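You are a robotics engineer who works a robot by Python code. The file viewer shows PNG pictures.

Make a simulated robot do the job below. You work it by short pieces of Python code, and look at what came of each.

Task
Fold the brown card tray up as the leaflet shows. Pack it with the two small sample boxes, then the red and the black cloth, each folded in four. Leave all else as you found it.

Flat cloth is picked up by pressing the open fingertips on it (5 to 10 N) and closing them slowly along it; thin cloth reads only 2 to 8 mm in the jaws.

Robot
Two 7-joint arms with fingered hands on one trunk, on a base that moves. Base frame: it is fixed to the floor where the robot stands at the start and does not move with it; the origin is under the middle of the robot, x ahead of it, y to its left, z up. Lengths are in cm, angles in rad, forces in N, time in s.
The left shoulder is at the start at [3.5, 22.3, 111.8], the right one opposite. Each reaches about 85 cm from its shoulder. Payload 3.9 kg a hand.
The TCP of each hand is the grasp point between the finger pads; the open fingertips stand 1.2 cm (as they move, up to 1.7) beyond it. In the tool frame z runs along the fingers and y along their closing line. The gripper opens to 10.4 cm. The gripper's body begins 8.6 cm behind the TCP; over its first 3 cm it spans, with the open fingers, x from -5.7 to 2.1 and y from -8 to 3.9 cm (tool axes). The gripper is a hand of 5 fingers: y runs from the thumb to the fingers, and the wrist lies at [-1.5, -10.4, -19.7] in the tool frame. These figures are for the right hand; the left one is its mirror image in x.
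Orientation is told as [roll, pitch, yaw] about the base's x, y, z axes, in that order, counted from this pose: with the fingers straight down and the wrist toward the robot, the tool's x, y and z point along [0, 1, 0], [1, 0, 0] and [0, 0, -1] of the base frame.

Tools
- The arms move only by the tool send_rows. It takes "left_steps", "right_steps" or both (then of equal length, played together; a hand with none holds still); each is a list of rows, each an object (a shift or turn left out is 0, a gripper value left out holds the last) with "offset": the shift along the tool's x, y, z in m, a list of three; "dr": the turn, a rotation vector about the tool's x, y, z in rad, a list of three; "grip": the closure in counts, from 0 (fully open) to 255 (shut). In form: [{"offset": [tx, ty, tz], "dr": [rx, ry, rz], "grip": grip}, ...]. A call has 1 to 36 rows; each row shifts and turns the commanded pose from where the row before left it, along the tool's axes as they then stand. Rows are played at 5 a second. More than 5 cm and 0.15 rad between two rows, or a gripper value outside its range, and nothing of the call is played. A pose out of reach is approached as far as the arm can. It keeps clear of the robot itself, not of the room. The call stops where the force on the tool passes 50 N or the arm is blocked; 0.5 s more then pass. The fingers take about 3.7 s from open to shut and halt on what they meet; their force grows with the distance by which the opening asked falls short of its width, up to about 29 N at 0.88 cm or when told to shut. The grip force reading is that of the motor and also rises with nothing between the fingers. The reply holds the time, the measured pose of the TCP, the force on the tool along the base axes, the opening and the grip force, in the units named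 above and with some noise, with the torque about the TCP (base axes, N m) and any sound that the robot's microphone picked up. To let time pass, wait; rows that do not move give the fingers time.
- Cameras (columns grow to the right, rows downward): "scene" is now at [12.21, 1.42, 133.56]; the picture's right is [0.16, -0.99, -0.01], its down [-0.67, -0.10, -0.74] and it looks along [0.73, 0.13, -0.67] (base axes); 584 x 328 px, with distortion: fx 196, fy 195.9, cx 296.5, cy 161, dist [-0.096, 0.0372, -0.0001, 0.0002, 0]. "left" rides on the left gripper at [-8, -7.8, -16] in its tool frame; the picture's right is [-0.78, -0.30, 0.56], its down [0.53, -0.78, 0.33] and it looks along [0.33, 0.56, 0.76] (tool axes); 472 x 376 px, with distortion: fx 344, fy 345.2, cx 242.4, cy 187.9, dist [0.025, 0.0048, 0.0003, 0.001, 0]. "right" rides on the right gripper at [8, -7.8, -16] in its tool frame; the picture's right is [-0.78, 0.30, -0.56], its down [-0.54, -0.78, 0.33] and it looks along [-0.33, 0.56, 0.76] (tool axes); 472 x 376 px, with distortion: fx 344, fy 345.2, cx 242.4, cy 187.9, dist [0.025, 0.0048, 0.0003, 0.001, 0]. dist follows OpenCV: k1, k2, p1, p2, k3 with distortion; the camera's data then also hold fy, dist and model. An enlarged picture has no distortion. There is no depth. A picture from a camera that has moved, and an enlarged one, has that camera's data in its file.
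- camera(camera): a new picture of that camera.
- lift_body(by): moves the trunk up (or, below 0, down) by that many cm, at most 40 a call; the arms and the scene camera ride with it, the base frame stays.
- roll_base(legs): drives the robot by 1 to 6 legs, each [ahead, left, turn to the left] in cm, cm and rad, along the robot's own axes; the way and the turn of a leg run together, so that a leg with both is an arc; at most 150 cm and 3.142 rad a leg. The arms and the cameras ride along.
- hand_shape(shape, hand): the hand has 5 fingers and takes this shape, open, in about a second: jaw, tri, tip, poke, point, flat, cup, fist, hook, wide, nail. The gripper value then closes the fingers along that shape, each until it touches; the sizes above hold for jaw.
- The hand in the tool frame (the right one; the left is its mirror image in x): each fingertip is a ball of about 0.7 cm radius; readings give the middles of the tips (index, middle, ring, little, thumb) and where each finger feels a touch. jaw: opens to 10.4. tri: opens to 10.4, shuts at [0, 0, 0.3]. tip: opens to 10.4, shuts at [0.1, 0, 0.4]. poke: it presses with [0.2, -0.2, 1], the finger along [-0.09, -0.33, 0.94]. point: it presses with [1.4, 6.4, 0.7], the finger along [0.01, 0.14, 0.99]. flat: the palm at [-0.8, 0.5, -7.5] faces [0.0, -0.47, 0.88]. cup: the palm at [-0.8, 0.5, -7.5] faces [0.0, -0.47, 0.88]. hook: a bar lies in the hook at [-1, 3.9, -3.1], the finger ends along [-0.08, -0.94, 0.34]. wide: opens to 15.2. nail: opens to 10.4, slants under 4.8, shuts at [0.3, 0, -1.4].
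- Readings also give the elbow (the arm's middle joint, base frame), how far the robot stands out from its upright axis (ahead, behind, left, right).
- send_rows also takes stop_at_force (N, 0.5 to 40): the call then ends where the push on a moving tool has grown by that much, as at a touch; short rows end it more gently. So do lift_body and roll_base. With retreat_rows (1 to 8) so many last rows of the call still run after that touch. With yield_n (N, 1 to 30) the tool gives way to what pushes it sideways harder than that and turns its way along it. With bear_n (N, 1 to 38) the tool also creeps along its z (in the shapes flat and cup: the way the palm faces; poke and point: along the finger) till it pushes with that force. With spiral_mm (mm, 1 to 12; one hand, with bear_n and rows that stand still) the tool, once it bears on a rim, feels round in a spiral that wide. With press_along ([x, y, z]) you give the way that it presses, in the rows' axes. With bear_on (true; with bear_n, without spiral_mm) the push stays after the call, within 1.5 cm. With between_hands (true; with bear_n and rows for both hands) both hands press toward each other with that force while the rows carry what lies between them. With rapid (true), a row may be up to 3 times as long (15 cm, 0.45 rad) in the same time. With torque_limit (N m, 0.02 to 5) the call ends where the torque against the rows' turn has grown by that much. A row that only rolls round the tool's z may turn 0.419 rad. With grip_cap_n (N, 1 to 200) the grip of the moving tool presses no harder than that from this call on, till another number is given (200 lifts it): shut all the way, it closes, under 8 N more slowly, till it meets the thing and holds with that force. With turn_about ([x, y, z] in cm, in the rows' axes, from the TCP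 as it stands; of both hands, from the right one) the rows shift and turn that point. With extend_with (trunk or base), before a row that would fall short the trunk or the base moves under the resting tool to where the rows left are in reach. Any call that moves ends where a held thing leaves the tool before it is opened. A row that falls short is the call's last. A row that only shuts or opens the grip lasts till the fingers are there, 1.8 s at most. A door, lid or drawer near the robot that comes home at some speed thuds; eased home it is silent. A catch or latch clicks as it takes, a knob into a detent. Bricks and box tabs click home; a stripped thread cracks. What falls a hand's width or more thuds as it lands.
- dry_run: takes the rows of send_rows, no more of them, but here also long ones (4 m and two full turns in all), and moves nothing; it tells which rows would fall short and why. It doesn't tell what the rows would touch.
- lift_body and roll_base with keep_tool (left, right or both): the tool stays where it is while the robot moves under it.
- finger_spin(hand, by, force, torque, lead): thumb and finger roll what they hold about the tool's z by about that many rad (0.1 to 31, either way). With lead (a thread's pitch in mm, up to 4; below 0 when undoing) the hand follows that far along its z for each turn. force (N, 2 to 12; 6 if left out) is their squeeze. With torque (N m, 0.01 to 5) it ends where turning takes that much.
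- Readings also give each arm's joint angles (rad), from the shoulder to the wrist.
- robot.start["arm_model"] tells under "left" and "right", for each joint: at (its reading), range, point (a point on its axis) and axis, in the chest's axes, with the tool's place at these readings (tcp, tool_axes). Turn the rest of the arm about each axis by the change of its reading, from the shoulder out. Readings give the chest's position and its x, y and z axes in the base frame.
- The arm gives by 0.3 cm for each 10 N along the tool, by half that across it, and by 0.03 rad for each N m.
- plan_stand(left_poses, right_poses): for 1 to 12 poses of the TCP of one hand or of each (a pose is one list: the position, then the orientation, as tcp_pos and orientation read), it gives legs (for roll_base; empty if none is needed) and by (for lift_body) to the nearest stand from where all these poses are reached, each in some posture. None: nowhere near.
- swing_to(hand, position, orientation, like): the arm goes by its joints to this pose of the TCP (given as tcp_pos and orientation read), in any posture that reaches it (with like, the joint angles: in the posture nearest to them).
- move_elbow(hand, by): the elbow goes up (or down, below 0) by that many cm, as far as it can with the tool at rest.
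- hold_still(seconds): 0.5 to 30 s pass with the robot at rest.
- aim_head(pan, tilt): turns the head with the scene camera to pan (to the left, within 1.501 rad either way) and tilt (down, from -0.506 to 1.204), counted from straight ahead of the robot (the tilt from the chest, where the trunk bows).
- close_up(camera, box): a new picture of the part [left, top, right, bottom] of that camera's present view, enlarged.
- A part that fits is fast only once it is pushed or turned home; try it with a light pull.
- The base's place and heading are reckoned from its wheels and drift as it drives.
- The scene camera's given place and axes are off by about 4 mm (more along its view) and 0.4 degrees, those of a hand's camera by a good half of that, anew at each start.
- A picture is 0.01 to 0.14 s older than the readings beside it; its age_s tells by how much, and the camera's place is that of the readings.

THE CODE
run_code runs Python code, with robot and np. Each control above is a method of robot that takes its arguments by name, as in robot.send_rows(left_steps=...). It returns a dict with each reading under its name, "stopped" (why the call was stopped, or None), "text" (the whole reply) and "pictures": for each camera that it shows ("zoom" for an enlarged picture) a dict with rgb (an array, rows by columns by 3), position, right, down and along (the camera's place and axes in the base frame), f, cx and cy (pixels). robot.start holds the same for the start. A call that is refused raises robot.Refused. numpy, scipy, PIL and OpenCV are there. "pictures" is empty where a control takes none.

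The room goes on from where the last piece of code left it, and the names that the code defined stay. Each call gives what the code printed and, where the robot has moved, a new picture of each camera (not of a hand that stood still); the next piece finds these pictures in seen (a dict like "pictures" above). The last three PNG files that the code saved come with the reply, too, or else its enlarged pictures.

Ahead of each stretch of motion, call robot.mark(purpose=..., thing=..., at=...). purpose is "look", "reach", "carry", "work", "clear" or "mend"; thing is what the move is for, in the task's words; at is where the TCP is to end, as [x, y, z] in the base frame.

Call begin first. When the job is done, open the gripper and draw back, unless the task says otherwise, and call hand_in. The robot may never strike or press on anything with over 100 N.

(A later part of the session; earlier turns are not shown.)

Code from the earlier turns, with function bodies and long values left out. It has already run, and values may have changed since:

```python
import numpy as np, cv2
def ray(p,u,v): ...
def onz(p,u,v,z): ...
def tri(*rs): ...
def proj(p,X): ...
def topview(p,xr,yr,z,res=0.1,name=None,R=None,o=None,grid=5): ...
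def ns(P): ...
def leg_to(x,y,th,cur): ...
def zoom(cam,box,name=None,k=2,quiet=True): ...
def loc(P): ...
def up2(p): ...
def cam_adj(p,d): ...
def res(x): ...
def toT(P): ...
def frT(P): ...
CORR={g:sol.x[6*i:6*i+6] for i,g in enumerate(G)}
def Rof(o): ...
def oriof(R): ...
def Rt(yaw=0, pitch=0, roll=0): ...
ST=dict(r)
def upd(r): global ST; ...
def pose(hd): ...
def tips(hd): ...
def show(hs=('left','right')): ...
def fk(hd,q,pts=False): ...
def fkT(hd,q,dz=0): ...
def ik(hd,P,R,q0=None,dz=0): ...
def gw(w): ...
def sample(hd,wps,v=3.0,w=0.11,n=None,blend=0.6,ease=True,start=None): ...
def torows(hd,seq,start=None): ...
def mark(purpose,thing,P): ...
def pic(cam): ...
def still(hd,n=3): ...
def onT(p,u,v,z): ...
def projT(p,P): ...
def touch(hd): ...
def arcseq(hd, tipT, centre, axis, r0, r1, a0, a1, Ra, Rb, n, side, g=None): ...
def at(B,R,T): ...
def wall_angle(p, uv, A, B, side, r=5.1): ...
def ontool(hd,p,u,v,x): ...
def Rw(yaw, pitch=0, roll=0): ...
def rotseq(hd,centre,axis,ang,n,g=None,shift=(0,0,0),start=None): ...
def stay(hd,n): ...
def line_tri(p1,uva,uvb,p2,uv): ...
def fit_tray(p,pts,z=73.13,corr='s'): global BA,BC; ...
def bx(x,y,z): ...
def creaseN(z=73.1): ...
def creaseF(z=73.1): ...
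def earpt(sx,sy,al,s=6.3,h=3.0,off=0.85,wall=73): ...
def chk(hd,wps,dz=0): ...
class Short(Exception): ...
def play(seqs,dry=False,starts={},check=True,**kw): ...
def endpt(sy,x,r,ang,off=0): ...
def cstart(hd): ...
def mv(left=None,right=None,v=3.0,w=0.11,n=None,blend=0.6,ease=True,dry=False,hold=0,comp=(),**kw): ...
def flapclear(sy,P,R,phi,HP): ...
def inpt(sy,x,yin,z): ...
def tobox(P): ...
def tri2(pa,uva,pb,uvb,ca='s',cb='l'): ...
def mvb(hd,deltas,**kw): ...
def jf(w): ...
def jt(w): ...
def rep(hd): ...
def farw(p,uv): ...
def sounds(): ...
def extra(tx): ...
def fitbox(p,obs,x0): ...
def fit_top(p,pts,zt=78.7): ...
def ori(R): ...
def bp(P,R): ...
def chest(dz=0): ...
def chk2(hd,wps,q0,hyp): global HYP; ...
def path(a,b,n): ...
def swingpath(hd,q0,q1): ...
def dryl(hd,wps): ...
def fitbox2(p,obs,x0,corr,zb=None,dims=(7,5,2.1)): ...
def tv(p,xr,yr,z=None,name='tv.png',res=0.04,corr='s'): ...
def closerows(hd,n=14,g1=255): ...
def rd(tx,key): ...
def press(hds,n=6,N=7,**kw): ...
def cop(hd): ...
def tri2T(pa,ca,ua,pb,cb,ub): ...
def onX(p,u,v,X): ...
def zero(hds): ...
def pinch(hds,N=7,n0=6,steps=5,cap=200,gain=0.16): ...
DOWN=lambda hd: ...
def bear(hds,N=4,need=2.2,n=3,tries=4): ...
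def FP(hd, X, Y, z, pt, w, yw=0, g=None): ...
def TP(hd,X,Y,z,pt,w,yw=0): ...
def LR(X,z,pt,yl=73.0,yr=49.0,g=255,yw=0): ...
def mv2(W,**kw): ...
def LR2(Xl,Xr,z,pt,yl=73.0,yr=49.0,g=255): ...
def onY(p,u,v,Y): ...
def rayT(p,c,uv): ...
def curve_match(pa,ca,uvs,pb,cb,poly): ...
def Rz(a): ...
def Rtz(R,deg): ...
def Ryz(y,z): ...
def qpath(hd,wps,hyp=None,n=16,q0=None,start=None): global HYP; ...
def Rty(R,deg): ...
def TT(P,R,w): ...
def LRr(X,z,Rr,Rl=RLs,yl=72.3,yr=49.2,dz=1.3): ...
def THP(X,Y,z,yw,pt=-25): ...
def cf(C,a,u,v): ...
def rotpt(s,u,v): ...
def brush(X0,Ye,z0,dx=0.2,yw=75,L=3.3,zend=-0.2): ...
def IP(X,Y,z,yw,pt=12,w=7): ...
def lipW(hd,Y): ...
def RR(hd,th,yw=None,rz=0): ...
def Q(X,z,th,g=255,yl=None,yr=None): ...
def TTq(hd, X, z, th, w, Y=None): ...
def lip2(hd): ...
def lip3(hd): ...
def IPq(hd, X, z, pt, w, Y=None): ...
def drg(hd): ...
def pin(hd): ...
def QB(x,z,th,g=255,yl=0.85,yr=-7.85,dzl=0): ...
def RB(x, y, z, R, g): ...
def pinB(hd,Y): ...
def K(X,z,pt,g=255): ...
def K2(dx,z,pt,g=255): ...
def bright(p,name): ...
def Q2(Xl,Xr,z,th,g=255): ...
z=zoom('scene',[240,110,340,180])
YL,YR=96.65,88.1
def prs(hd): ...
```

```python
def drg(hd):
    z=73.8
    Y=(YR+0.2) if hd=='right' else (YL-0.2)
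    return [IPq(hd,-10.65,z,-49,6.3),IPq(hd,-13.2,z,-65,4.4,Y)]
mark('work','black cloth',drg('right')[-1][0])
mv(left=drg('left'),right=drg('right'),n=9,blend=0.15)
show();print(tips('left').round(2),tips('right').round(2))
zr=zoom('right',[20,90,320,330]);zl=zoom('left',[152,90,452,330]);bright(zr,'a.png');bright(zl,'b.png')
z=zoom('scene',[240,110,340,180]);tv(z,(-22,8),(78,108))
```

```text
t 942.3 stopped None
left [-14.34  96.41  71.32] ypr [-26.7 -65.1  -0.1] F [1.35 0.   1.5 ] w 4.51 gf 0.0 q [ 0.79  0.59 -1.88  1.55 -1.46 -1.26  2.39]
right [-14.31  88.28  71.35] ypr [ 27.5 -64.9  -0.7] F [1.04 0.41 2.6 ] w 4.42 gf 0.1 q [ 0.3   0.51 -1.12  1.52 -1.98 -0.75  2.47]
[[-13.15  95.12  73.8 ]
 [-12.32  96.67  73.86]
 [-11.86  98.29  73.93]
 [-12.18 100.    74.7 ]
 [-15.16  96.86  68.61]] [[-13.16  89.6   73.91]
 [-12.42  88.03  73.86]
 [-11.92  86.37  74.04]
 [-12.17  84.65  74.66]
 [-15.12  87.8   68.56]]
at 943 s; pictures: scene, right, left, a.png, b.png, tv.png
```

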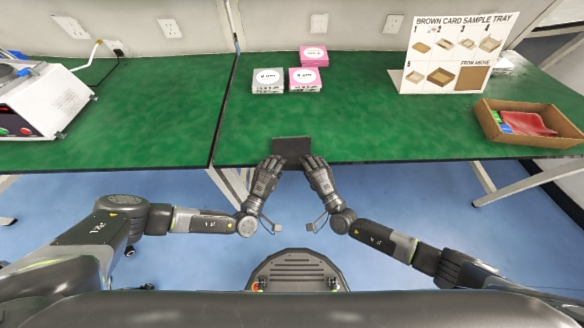

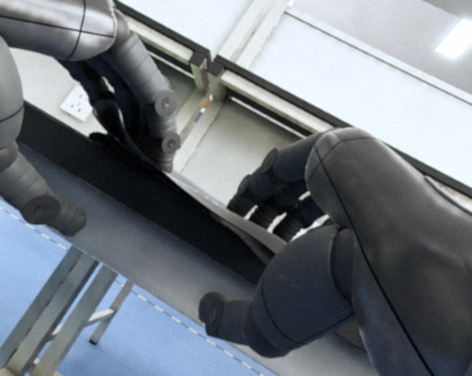

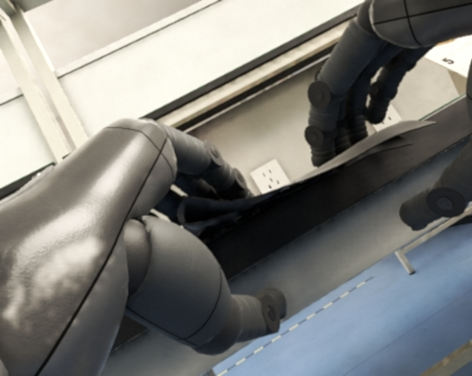

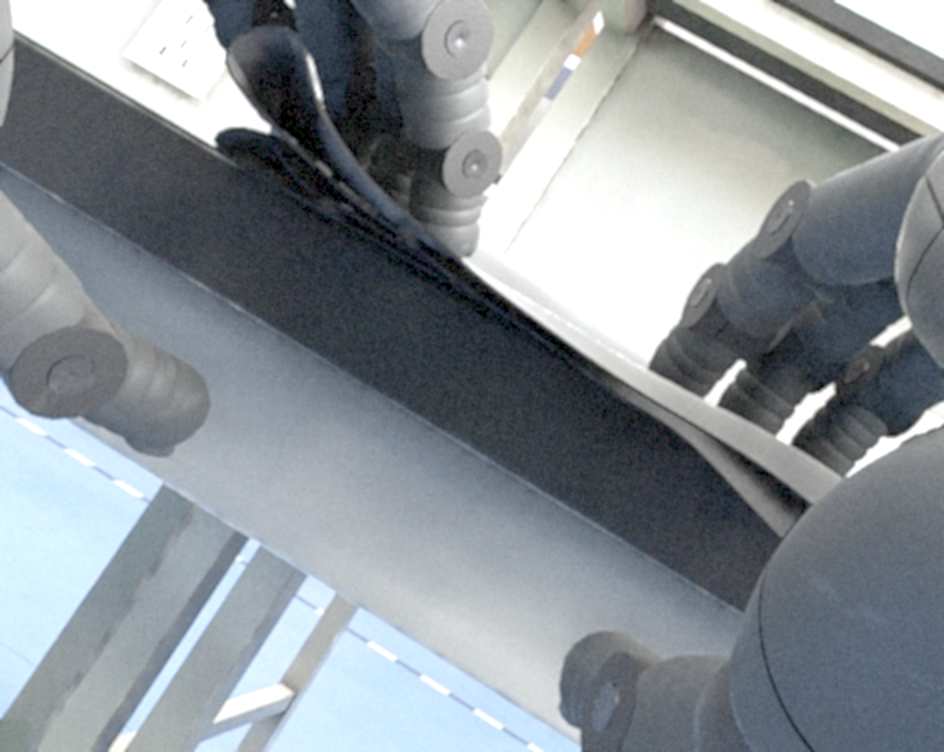

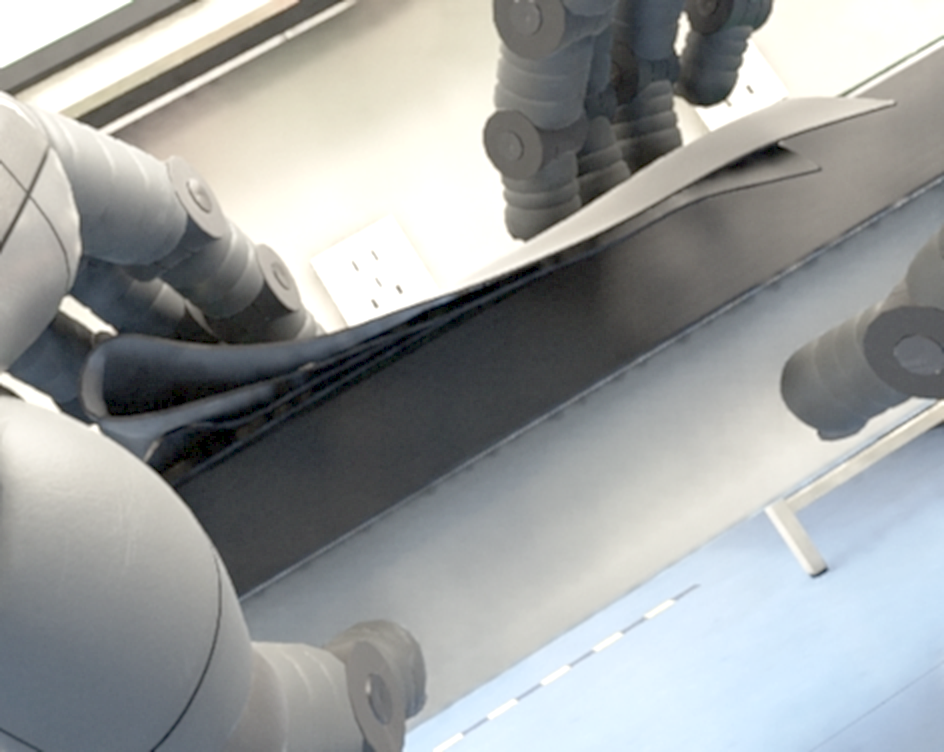

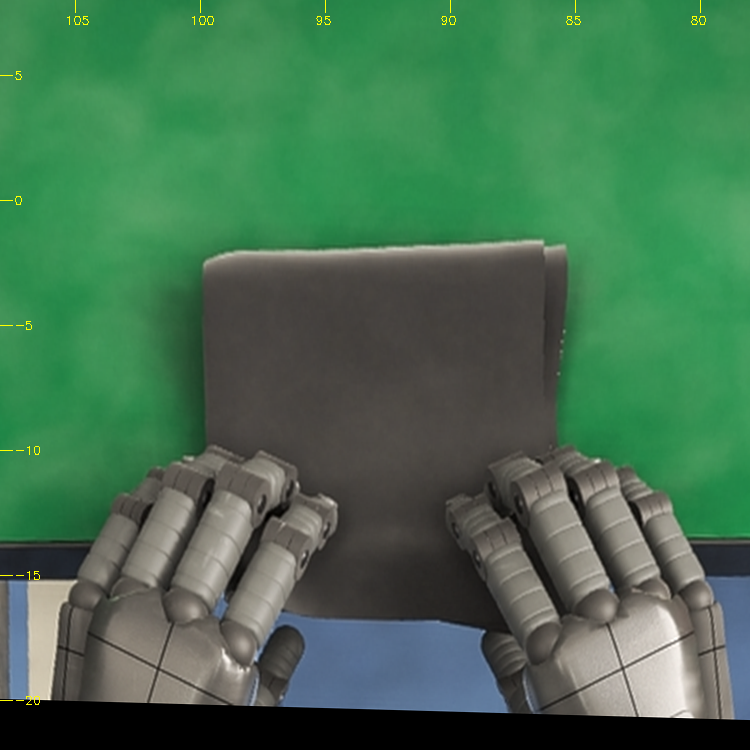

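```python
YL,YR=96.3,88.4
def pin(hd):
    z=73.85
    a=IPq(hd,-13.6,z,-69,2.8);b=IPq(hd,-14.0,z,-69,1.2);c=IPq(hd,-14.3,z+0.2,-65,0.2)
    return [a,b,(c[0],c[1],255)]
for w_ in pin('right'): print(w_[0].round(2),(w_[0]+w_[1]@[0,-10.4*(1-w_[2]/255)/2-0.78,0.3]).round(2))
mark('reach','black cloth',pin('right')[-1][0])
mv(left=pin('left'),right=pin('right'),n=10,hold=4,blend=0.2,grip_cap_n=10)
show();print(tips('left').round(2),tips('right').round(2))
zr=zoom('right',[20,90,320,330]);zl=zoom('left',[152,90,452,330]);bright(zr,'a.png');bright(zl,'b.png')
z=zoom('scene',[240,110,340,180]);tv(z,(-22,8),(78,108))
```

```text
[-14.28  88.4   72.03] [-14.73  88.17  69.88]
[-14.43  88.4   72.78] [-14.62  88.3   71.39]
[-14.6   88.4   73.49] [-14.66  88.37  72.66]
t 945.5 stopped None
left [-14.58  96.34  73.75] ypr [-27.1 -65.1   0.1] F [ 1.29 -0.35  5.1 ] w 0.0 gf 10.1 q [ 0.81  0.63 -1.86  1.65 -1.44 -1.24  2.33]
right [-14.63  88.41  73.53] ypr [ 26.5 -65.    0.7] F [1.37 0.93 3.3 ] w 0.55 gf 10.0 q [ 0.29  0.53 -1.09  1.61 -1.93 -0.71  2.41]
[[-14.23  95.49  73.99]
 [-13.38  97.    73.93]
 [-13.18  98.75  73.81]
 [-13.6  100.66  74.51]
 [-14.53  96.28  72.67]] [[-14.28  89.25  74.13]
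 [-13.59  87.76  74.09]
 [-13.14  86.02  73.91]
 [-13.46  84.16  74.46]
 [-14.87  88.3   72.81]]
at 946 s; pictures: scene, right, left, a.png, b.png, tv.png
```

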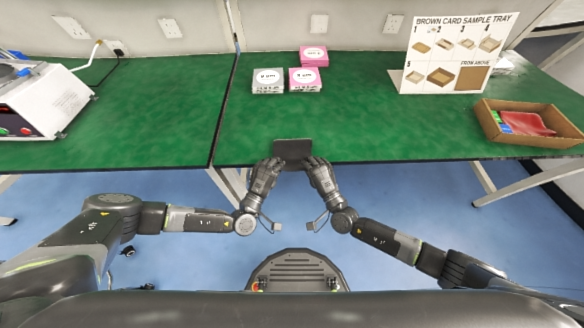

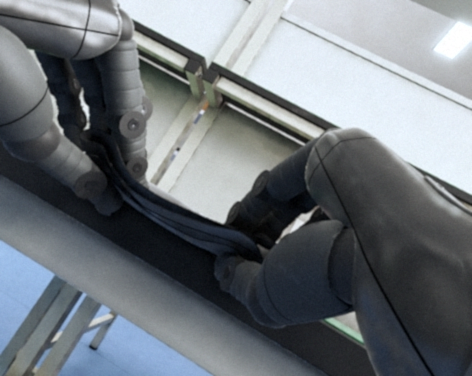

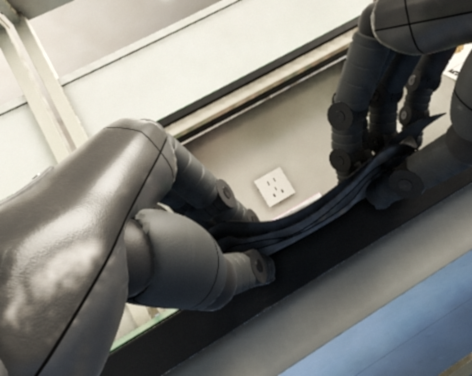

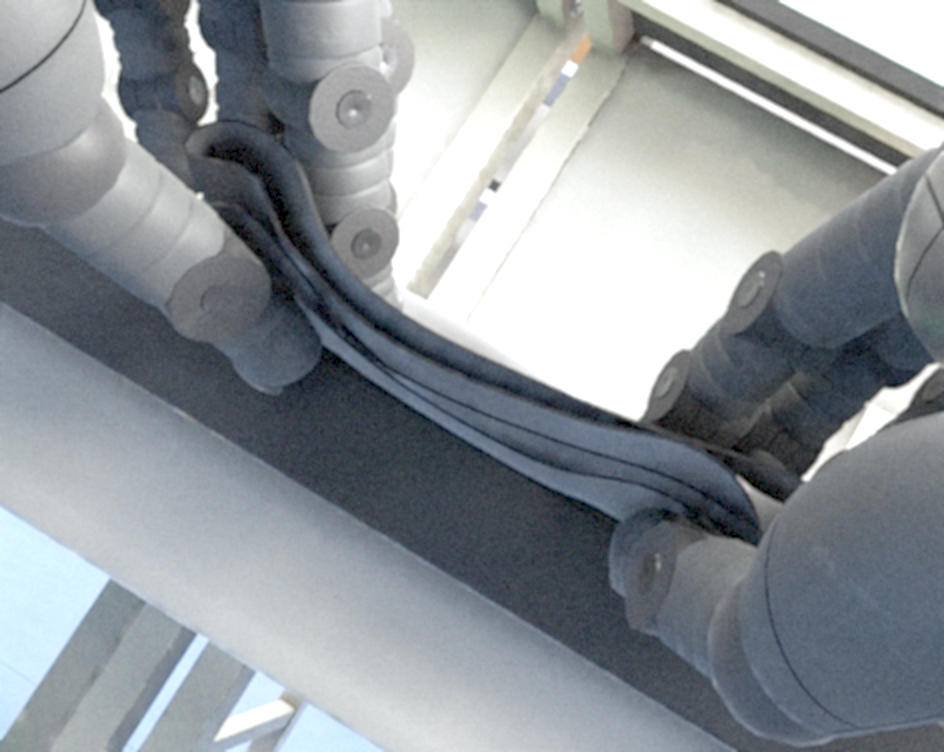

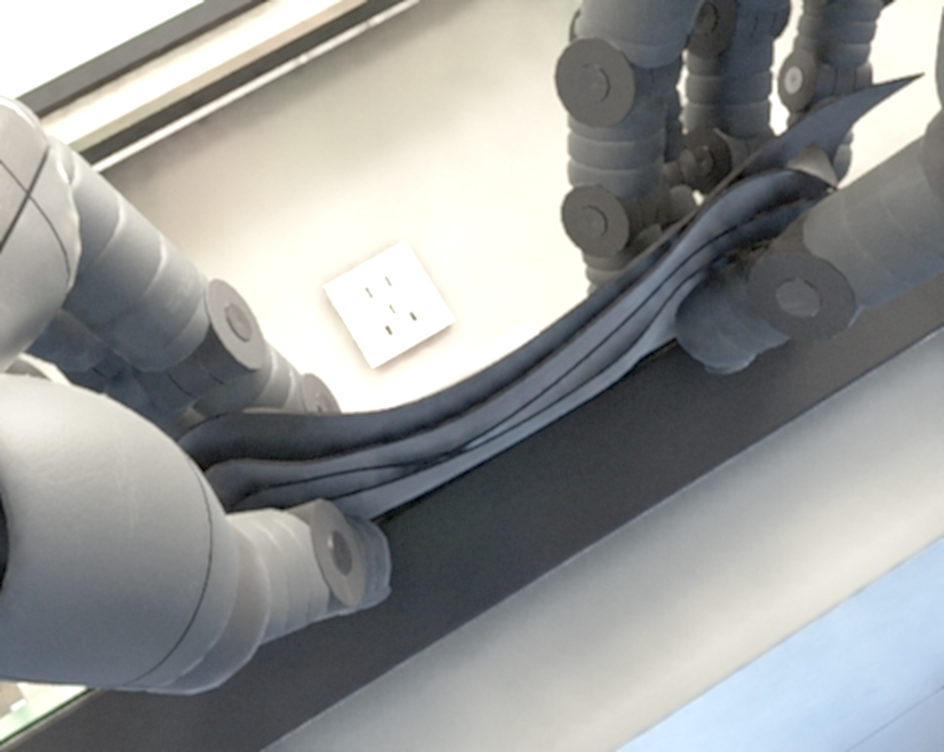

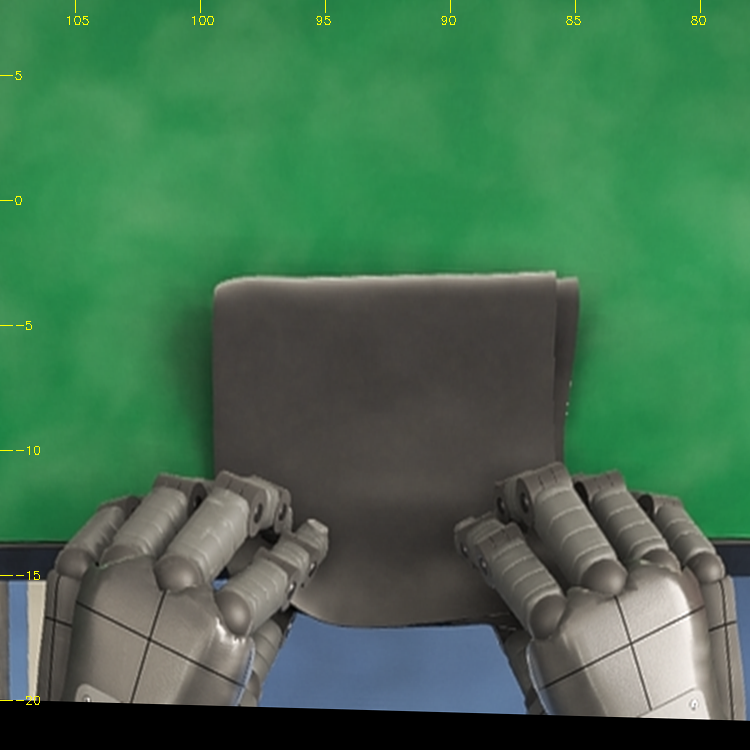

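```python
YL,YR=96.4,88.3
mark('carry','black cloth',bx(-1,-7.6,79.5))
mv2([Q(-14.6,77,2),Q(-10,85,22),Q(-1,92,38)],v=2.0)
show()
z=zoom('scene',[240,70,340,150]);bright(z,'a.png')
c=ST['robot x, y, heading'];a=c[2]-0.730;o=toT(np.array([c[0],c[1],0.0]))
rel=[Rz(-a)@(pose(h)[0]-o) for h in('left','right')];print(o,np.degrees(a),rel)
```

```text
t 949.4 stopped None
left [-0.94 96.28 91.63] ypr [-13.8 -25.9 -18.3] F [ 0.4  -0.76  0.1 ] w 0.0 gf 9.8 q [ 1.64  0.73 -1.81  1.85  0.32 -0.64  1.7 ]
right [-0.89 88.38 91.9 ] ypr [ 14.1 -26.   18. ] F [0.49 1.44 0.4 ] w 0.55 gf 9.7 q [ 1.16  0.61 -1.16  1.8   0.5  -0.8   1.07]
[-59.88  91.8    0.  ] -1.375098708313977 [array([58.81,  5.9 , 91.63]), array([59.05, -2.  , 91.9 ])]
at 950 s; pictures: scene, right, left, a.png
```

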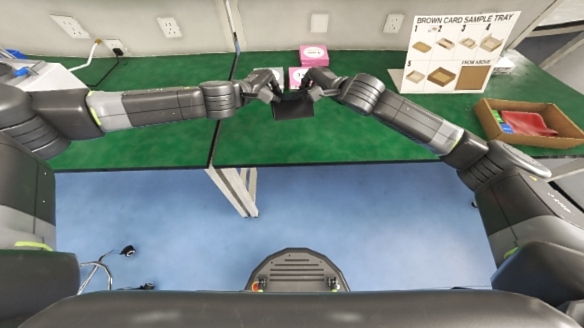

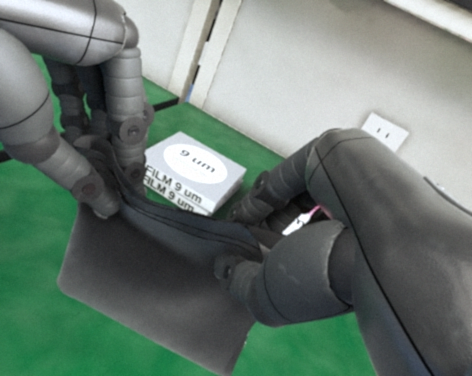

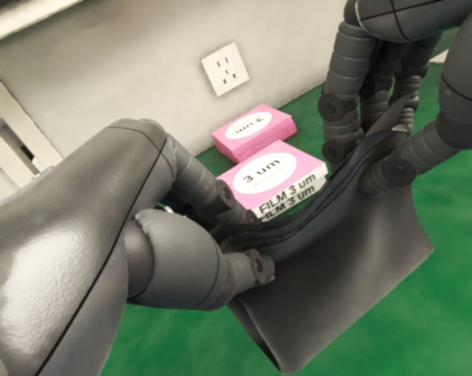

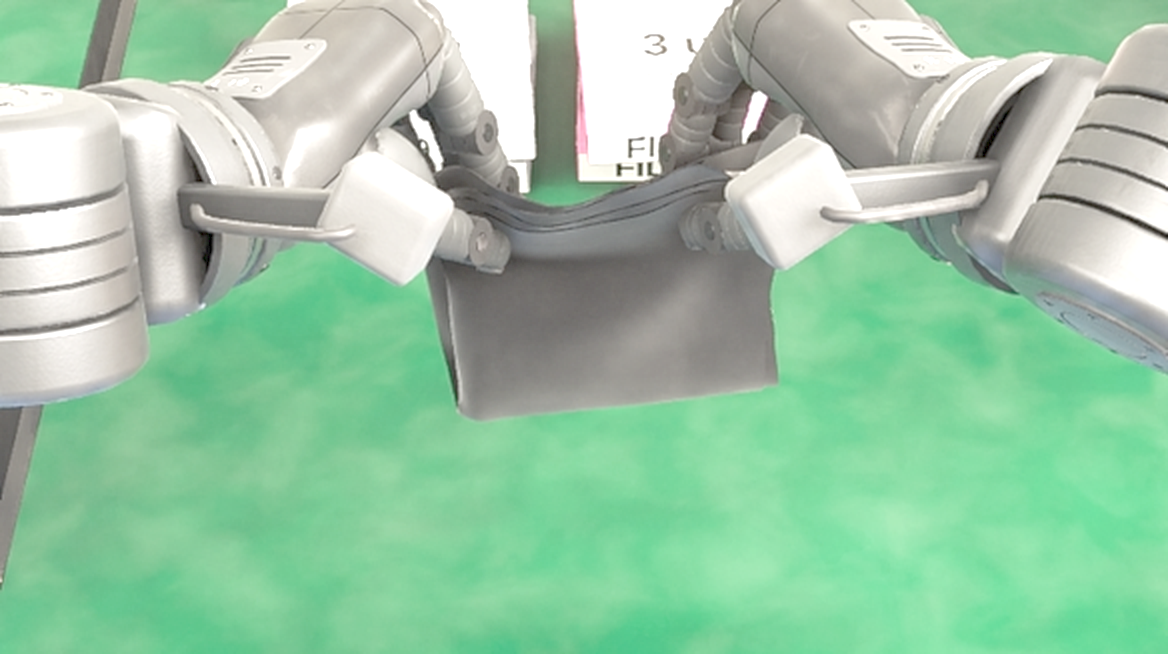

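```python
BC=np.array([0.9,-0.7]);BA=np.radians(-10.8)
hd_=BA+np.radians(-1.4);mid=(rel[0]+rel[1])/2;mid[2]=0
T_=bx(3.5,-3.6,0)-Rz(hd_)@mid;print(T_)
cur=ST['robot x, y, heading'];tg=frT(T_);lg=leg_to(tg[0],tg[1],0.730+hd_,cur);print(lg)
upd(robot.roll_base(legs=[lg]))
show()
z=zoom('scene',[230,85,360,175],'b.png')
```

```text
[-54.35   5.66   0.  ]
[15.70493970213409, -85.00964982113769, -0.18893016874330826]
t 954.3 stopped None
left [ 5.17  0.38 91.61] ypr [-24.  -26.  -18.3] F [ 0.74 -1.87 -0.1 ] w 0.0 gf 10.2 q [ 1.64  0.73 -1.81  1.85  0.32 -0.64  1.7 ]
right [ 3.77 -7.45 91.91] ypr [  3.8 -26.1  18. ] F [0.85 2.6  0.9 ] w 0.55 gf 10.3 q [ 1.15  0.61 -1.16  1.8   0.5  -0.8   1.07]
at 954 s; pictures: scene, right, left, b.png
```

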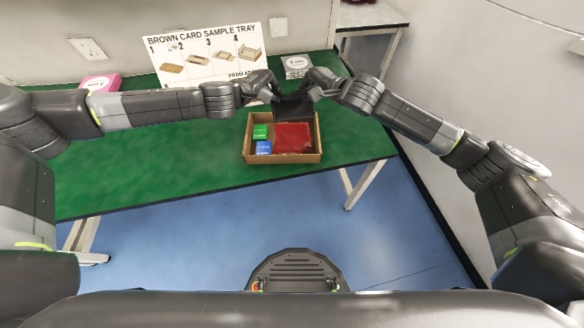

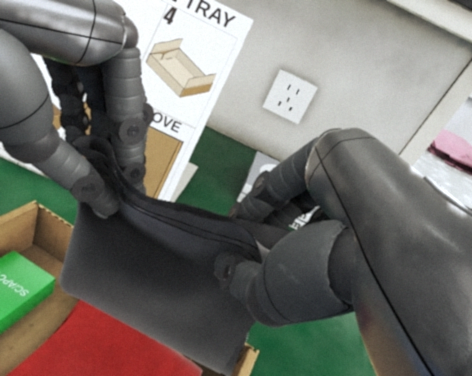

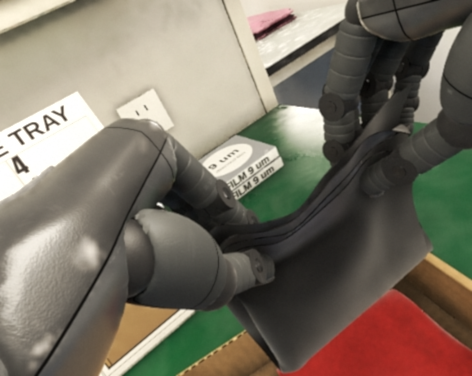

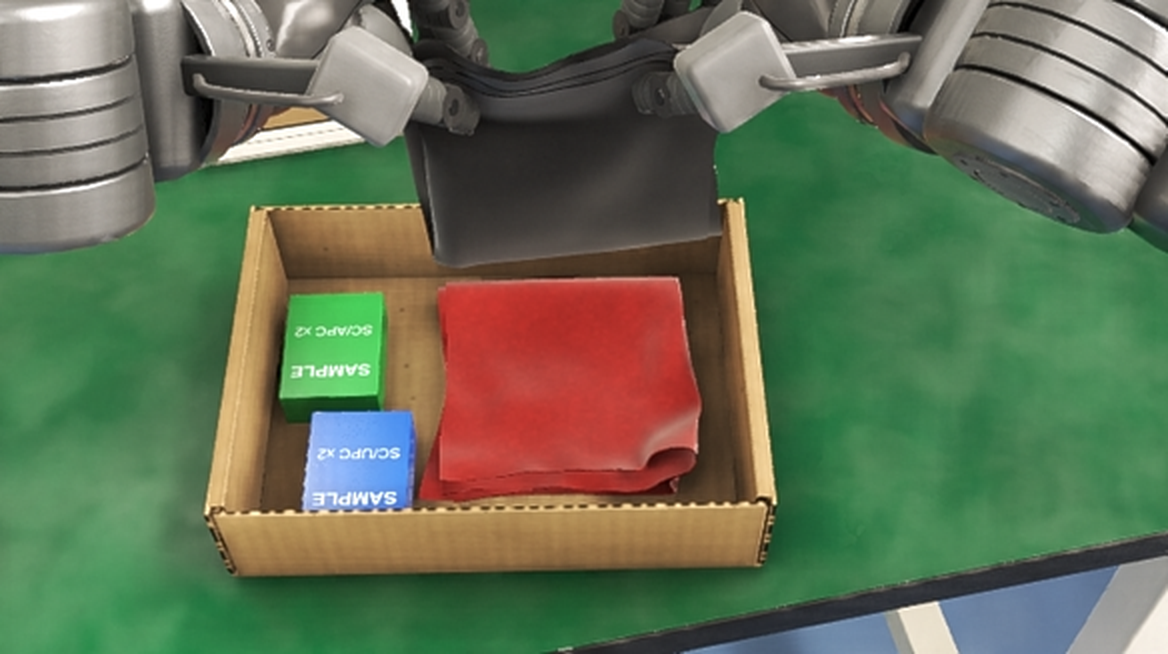

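```python
pts=[((9.75,13.1,0),(250,206)),((9.75,-13.1,0),(744,198)),((-9.6,13.1,0),(206,513)),((-9.6,-13.1,0),(777,502)),((-9.75,13.1,73.0),(233,575)),((-9.75,-13.1,73.0),(767,565))]
x=fit_top(z,pts);BC=x[:2];BA=x[2]
pz=cam_adj(z,CORR['s'])
zr=pic('right');zl=pic('left')
for nm,ua,p_,c_,ub in [('black L',(437,262),zr,'r',(62,284)),('black R',(721,235),zl,'l',(433,251)),('red farL',(447,283),zr,'r',(79,300)),('red farR',(678,278),zl,'l',(396,289))]:
    P,e=tri2T(z,'s',ua,p_,c_,ub);print(nm,tobox(P).round(2),e)
for uv,h in [((441,478),74),((419,499),73.4),((678,492),73.4),((696,450),75.3),((701,408),75.3)]: print(tobox(onT(pz,*uv,h)).round(1))
for hd in ['left','right']: print(tobox(pose(hd)[0]).round(2))
```

```text
[ 2.06  0.13 -0.18 78.38] -10.5 2.0
black L [ 2.55  2.65 81.51] 0.05
black R [  3.26 -11.05  82.24] 0.05
red farL [ 4.89  2.55 77.41] 0.16
red farR [ 6.72 -9.48 75.64] 0.04
[-4.9  2.9 74. ]
[-5.7  4.1 73.4]
[-5.6 -8.9 73.4]
[-4.4 -9.8 75.3]
[ -1.8 -10.2  75.3]
[ 3.01  0.81 91.61]
[ 3.07 -7.15 91.91]
at 954 s; pictures: none, as the robot has not moved
```

```python
def QB(x,z,th,g=255,yl=1.0,yr=-7.0,dzl=0):
    rz=np.degrees(BA)
    return (bx(x,yl,z+dzl),RR('left',th,rz=rz),g),(bx(x,yr,z),RR('right',th,rz=rz),g)
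W=[QB(5.4,88,38),QB(5.7,85.5,38),QB(3.9,84.0,35),QB(0.5,81.6,30,dzl=-0.1),QB(-2.2,79.4,26,dzl=-0.3)]
mark('carry','black cloth',W[-1][1][0])
zero(['left','right'])
mv2(W,v=1.2,blend=0.4)
show();print([[tobox(t).round(1).tolist() for t in tips(h)] for h in('left','right')])
z=zoom('scene',[238,105,338,175],'b.png');bright(z,'a.png')
```

```text
t 958.1 stopped None
left [ 0.09  1.41 79.1 ] ypr [-26.  -37.5 -14.9] F [ 0.64 -1.38  0.  ] w 0.0 gf 9.9 q [ 1.05  0.75 -1.61  1.86 -0.52 -0.72  1.94]
right [-1.43 -6.37 79.39] ypr [  5.3 -37.5  14.5] F [0.9  1.61 0.8 ] w 0.55 gf 10.0 q [ 0.61  0.56 -1.01  1.82 -0.23 -0.56  1.22]
[[[-1.8, 0.0, 79.1], [-1.0, 1.5, 78.7], [-1.0, 3.4, 78.5], [-0.9, 5.2, 79.4], [-2.7, 0.9, 78.2]], [[-1.7, -6.2, 79.7], [-1.1, -7.7, 79.4], [-0.7, -9.4, 79.0], [-0.7, -11.2, 79.8], [-2.6, -7.1, 79.0]]]
at 958 s; pictures: scene, right, left, b.png, a.png
```

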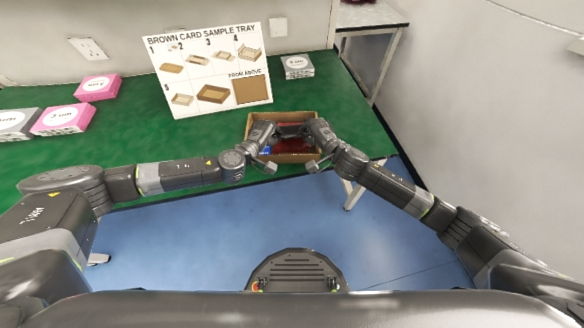

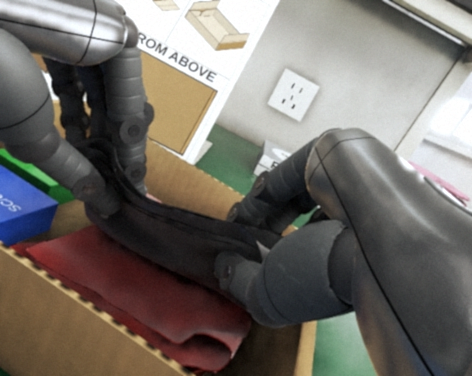

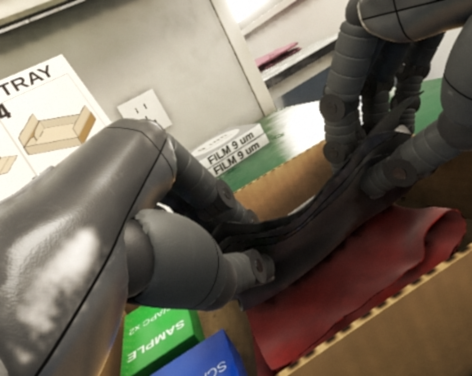

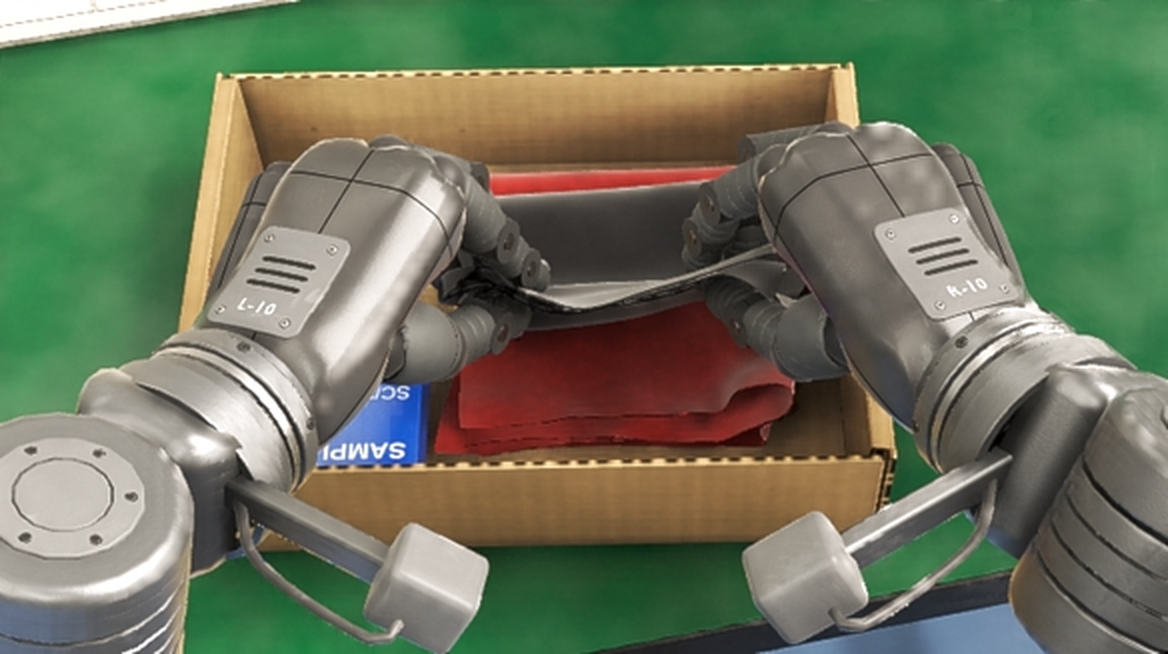

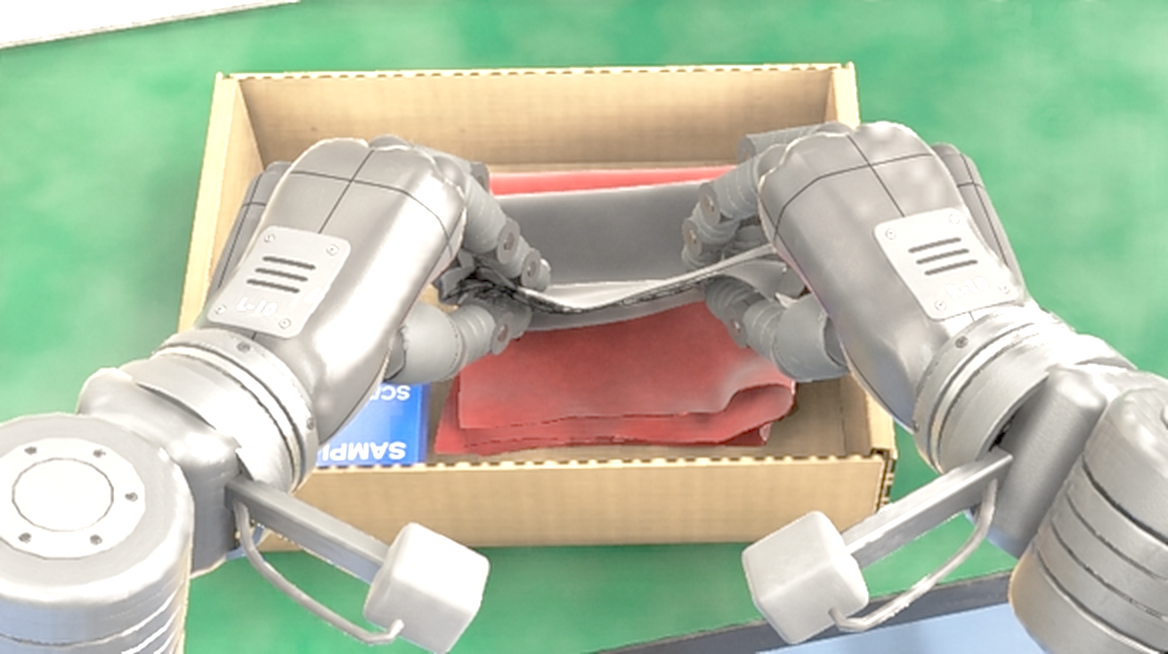

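```python
mark('clear','black cloth',QB(-6.0,81.6,24)[1][0])
mv2([QB(-2.1,79.8,26,gw(2.0),dzl=-0.2)],n=4,ease=False,hold=1)
mv2([QB(-4.2,80.1,24,gw(2.3)),QB(-5.8,81.4,24,gw(2.6))],v=0.8)
show();print([[tobox(t).round(1).tolist() for t in tips(h)] for h in('left','right')])
z=zoom('scene',[238,105,338,175],'b.png');bright(z,'a.png')
```

```text
t 961.3 stopped None
left [-3.47  2.2  81.37] ypr [-26.7 -39.3 -13.7] F [ 0.98  0.2  -0.1 ] w 2.46 gf 0.1 q [ 1.03  0.8  -1.61  2.02 -0.54 -0.82  1.88]
right [-4.97 -5.67 81.36] ypr [  5.1 -39.5  14.1] F [0.48 0.24 1.  ] w 2.55 gf 0.0 q [ 0.53  0.6  -0.98  1.98 -0.31 -0.64  1.23]
[[[-4.3, -0.1, 82.5], [-3.7, 1.4, 82.2], [-3.1, 3.0, 82.1], [-3.0, 4.9, 82.9], [-7.2, 1.4, 79.8]], [[-4.4, -5.9, 82.4], [-3.7, -7.3, 82.1], [-3.1, -9.0, 82.1], [-3.1, -10.8, 82.9], [-7.2, -7.4, 79.8]]]
at 961 s; pictures: scene, right, left, b.png, a.png
```

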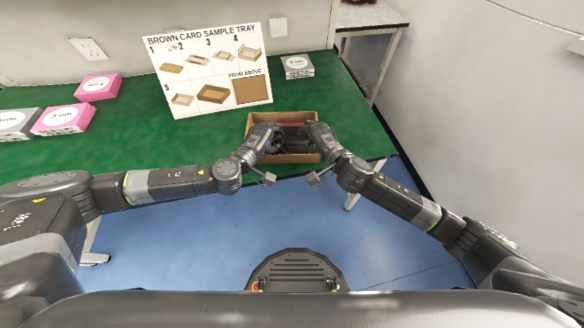

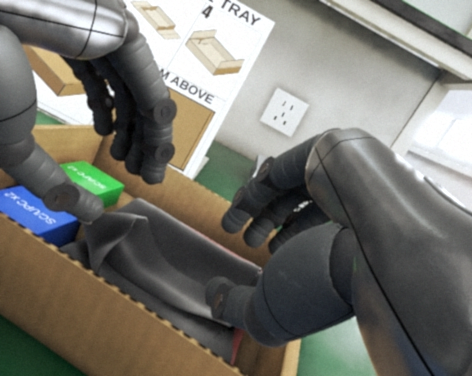

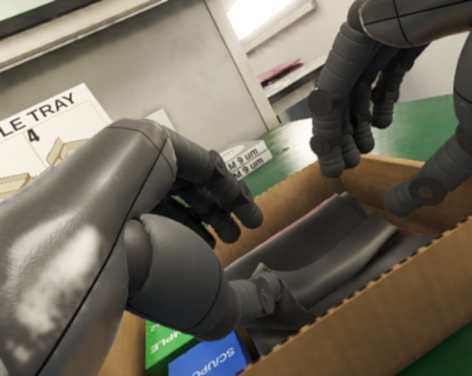

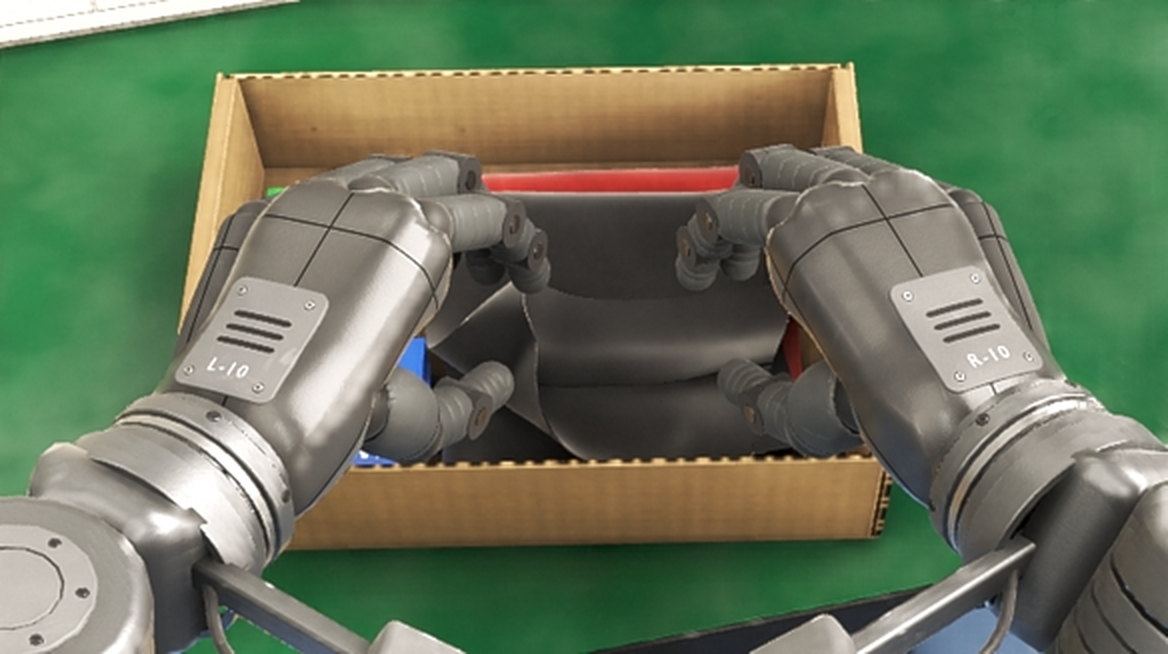

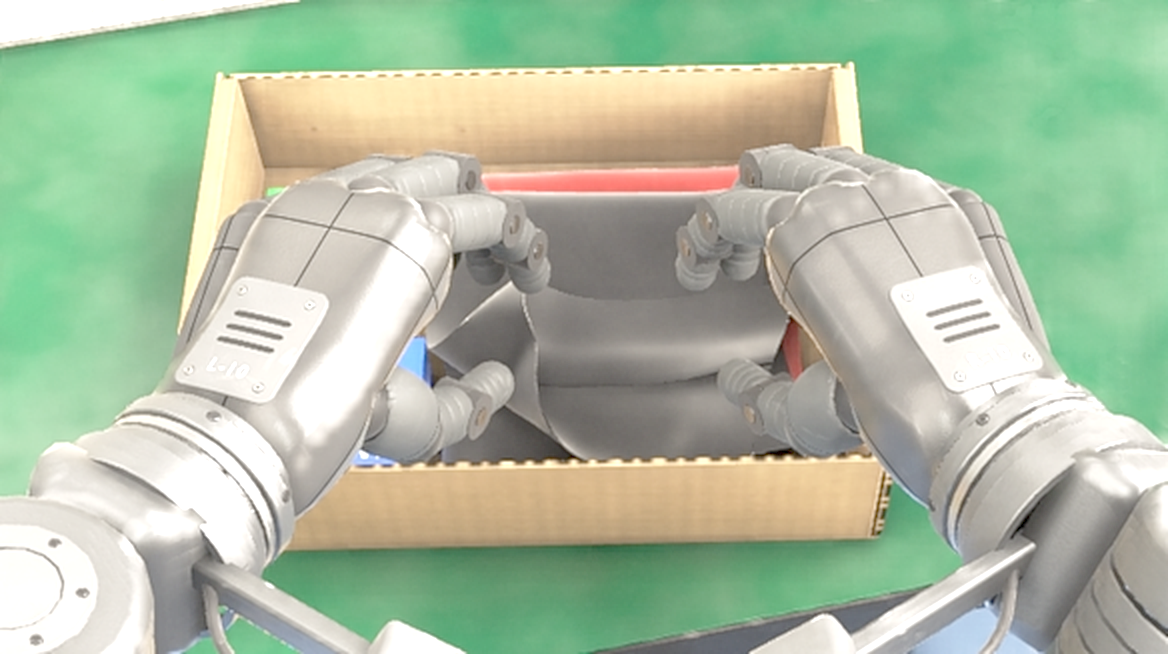

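```python
zs=zoom('scene',[268,120,318,160]);bright(zs,'a.png')
zr=zoom('right',[50,175,290,376]);bright(zr,'b.png')
zl=zoom('left',[205,170,455,376]);bright(zl,'c.png')
```

```text
at 962 s; pictures: a.png, b.png, c.png
```

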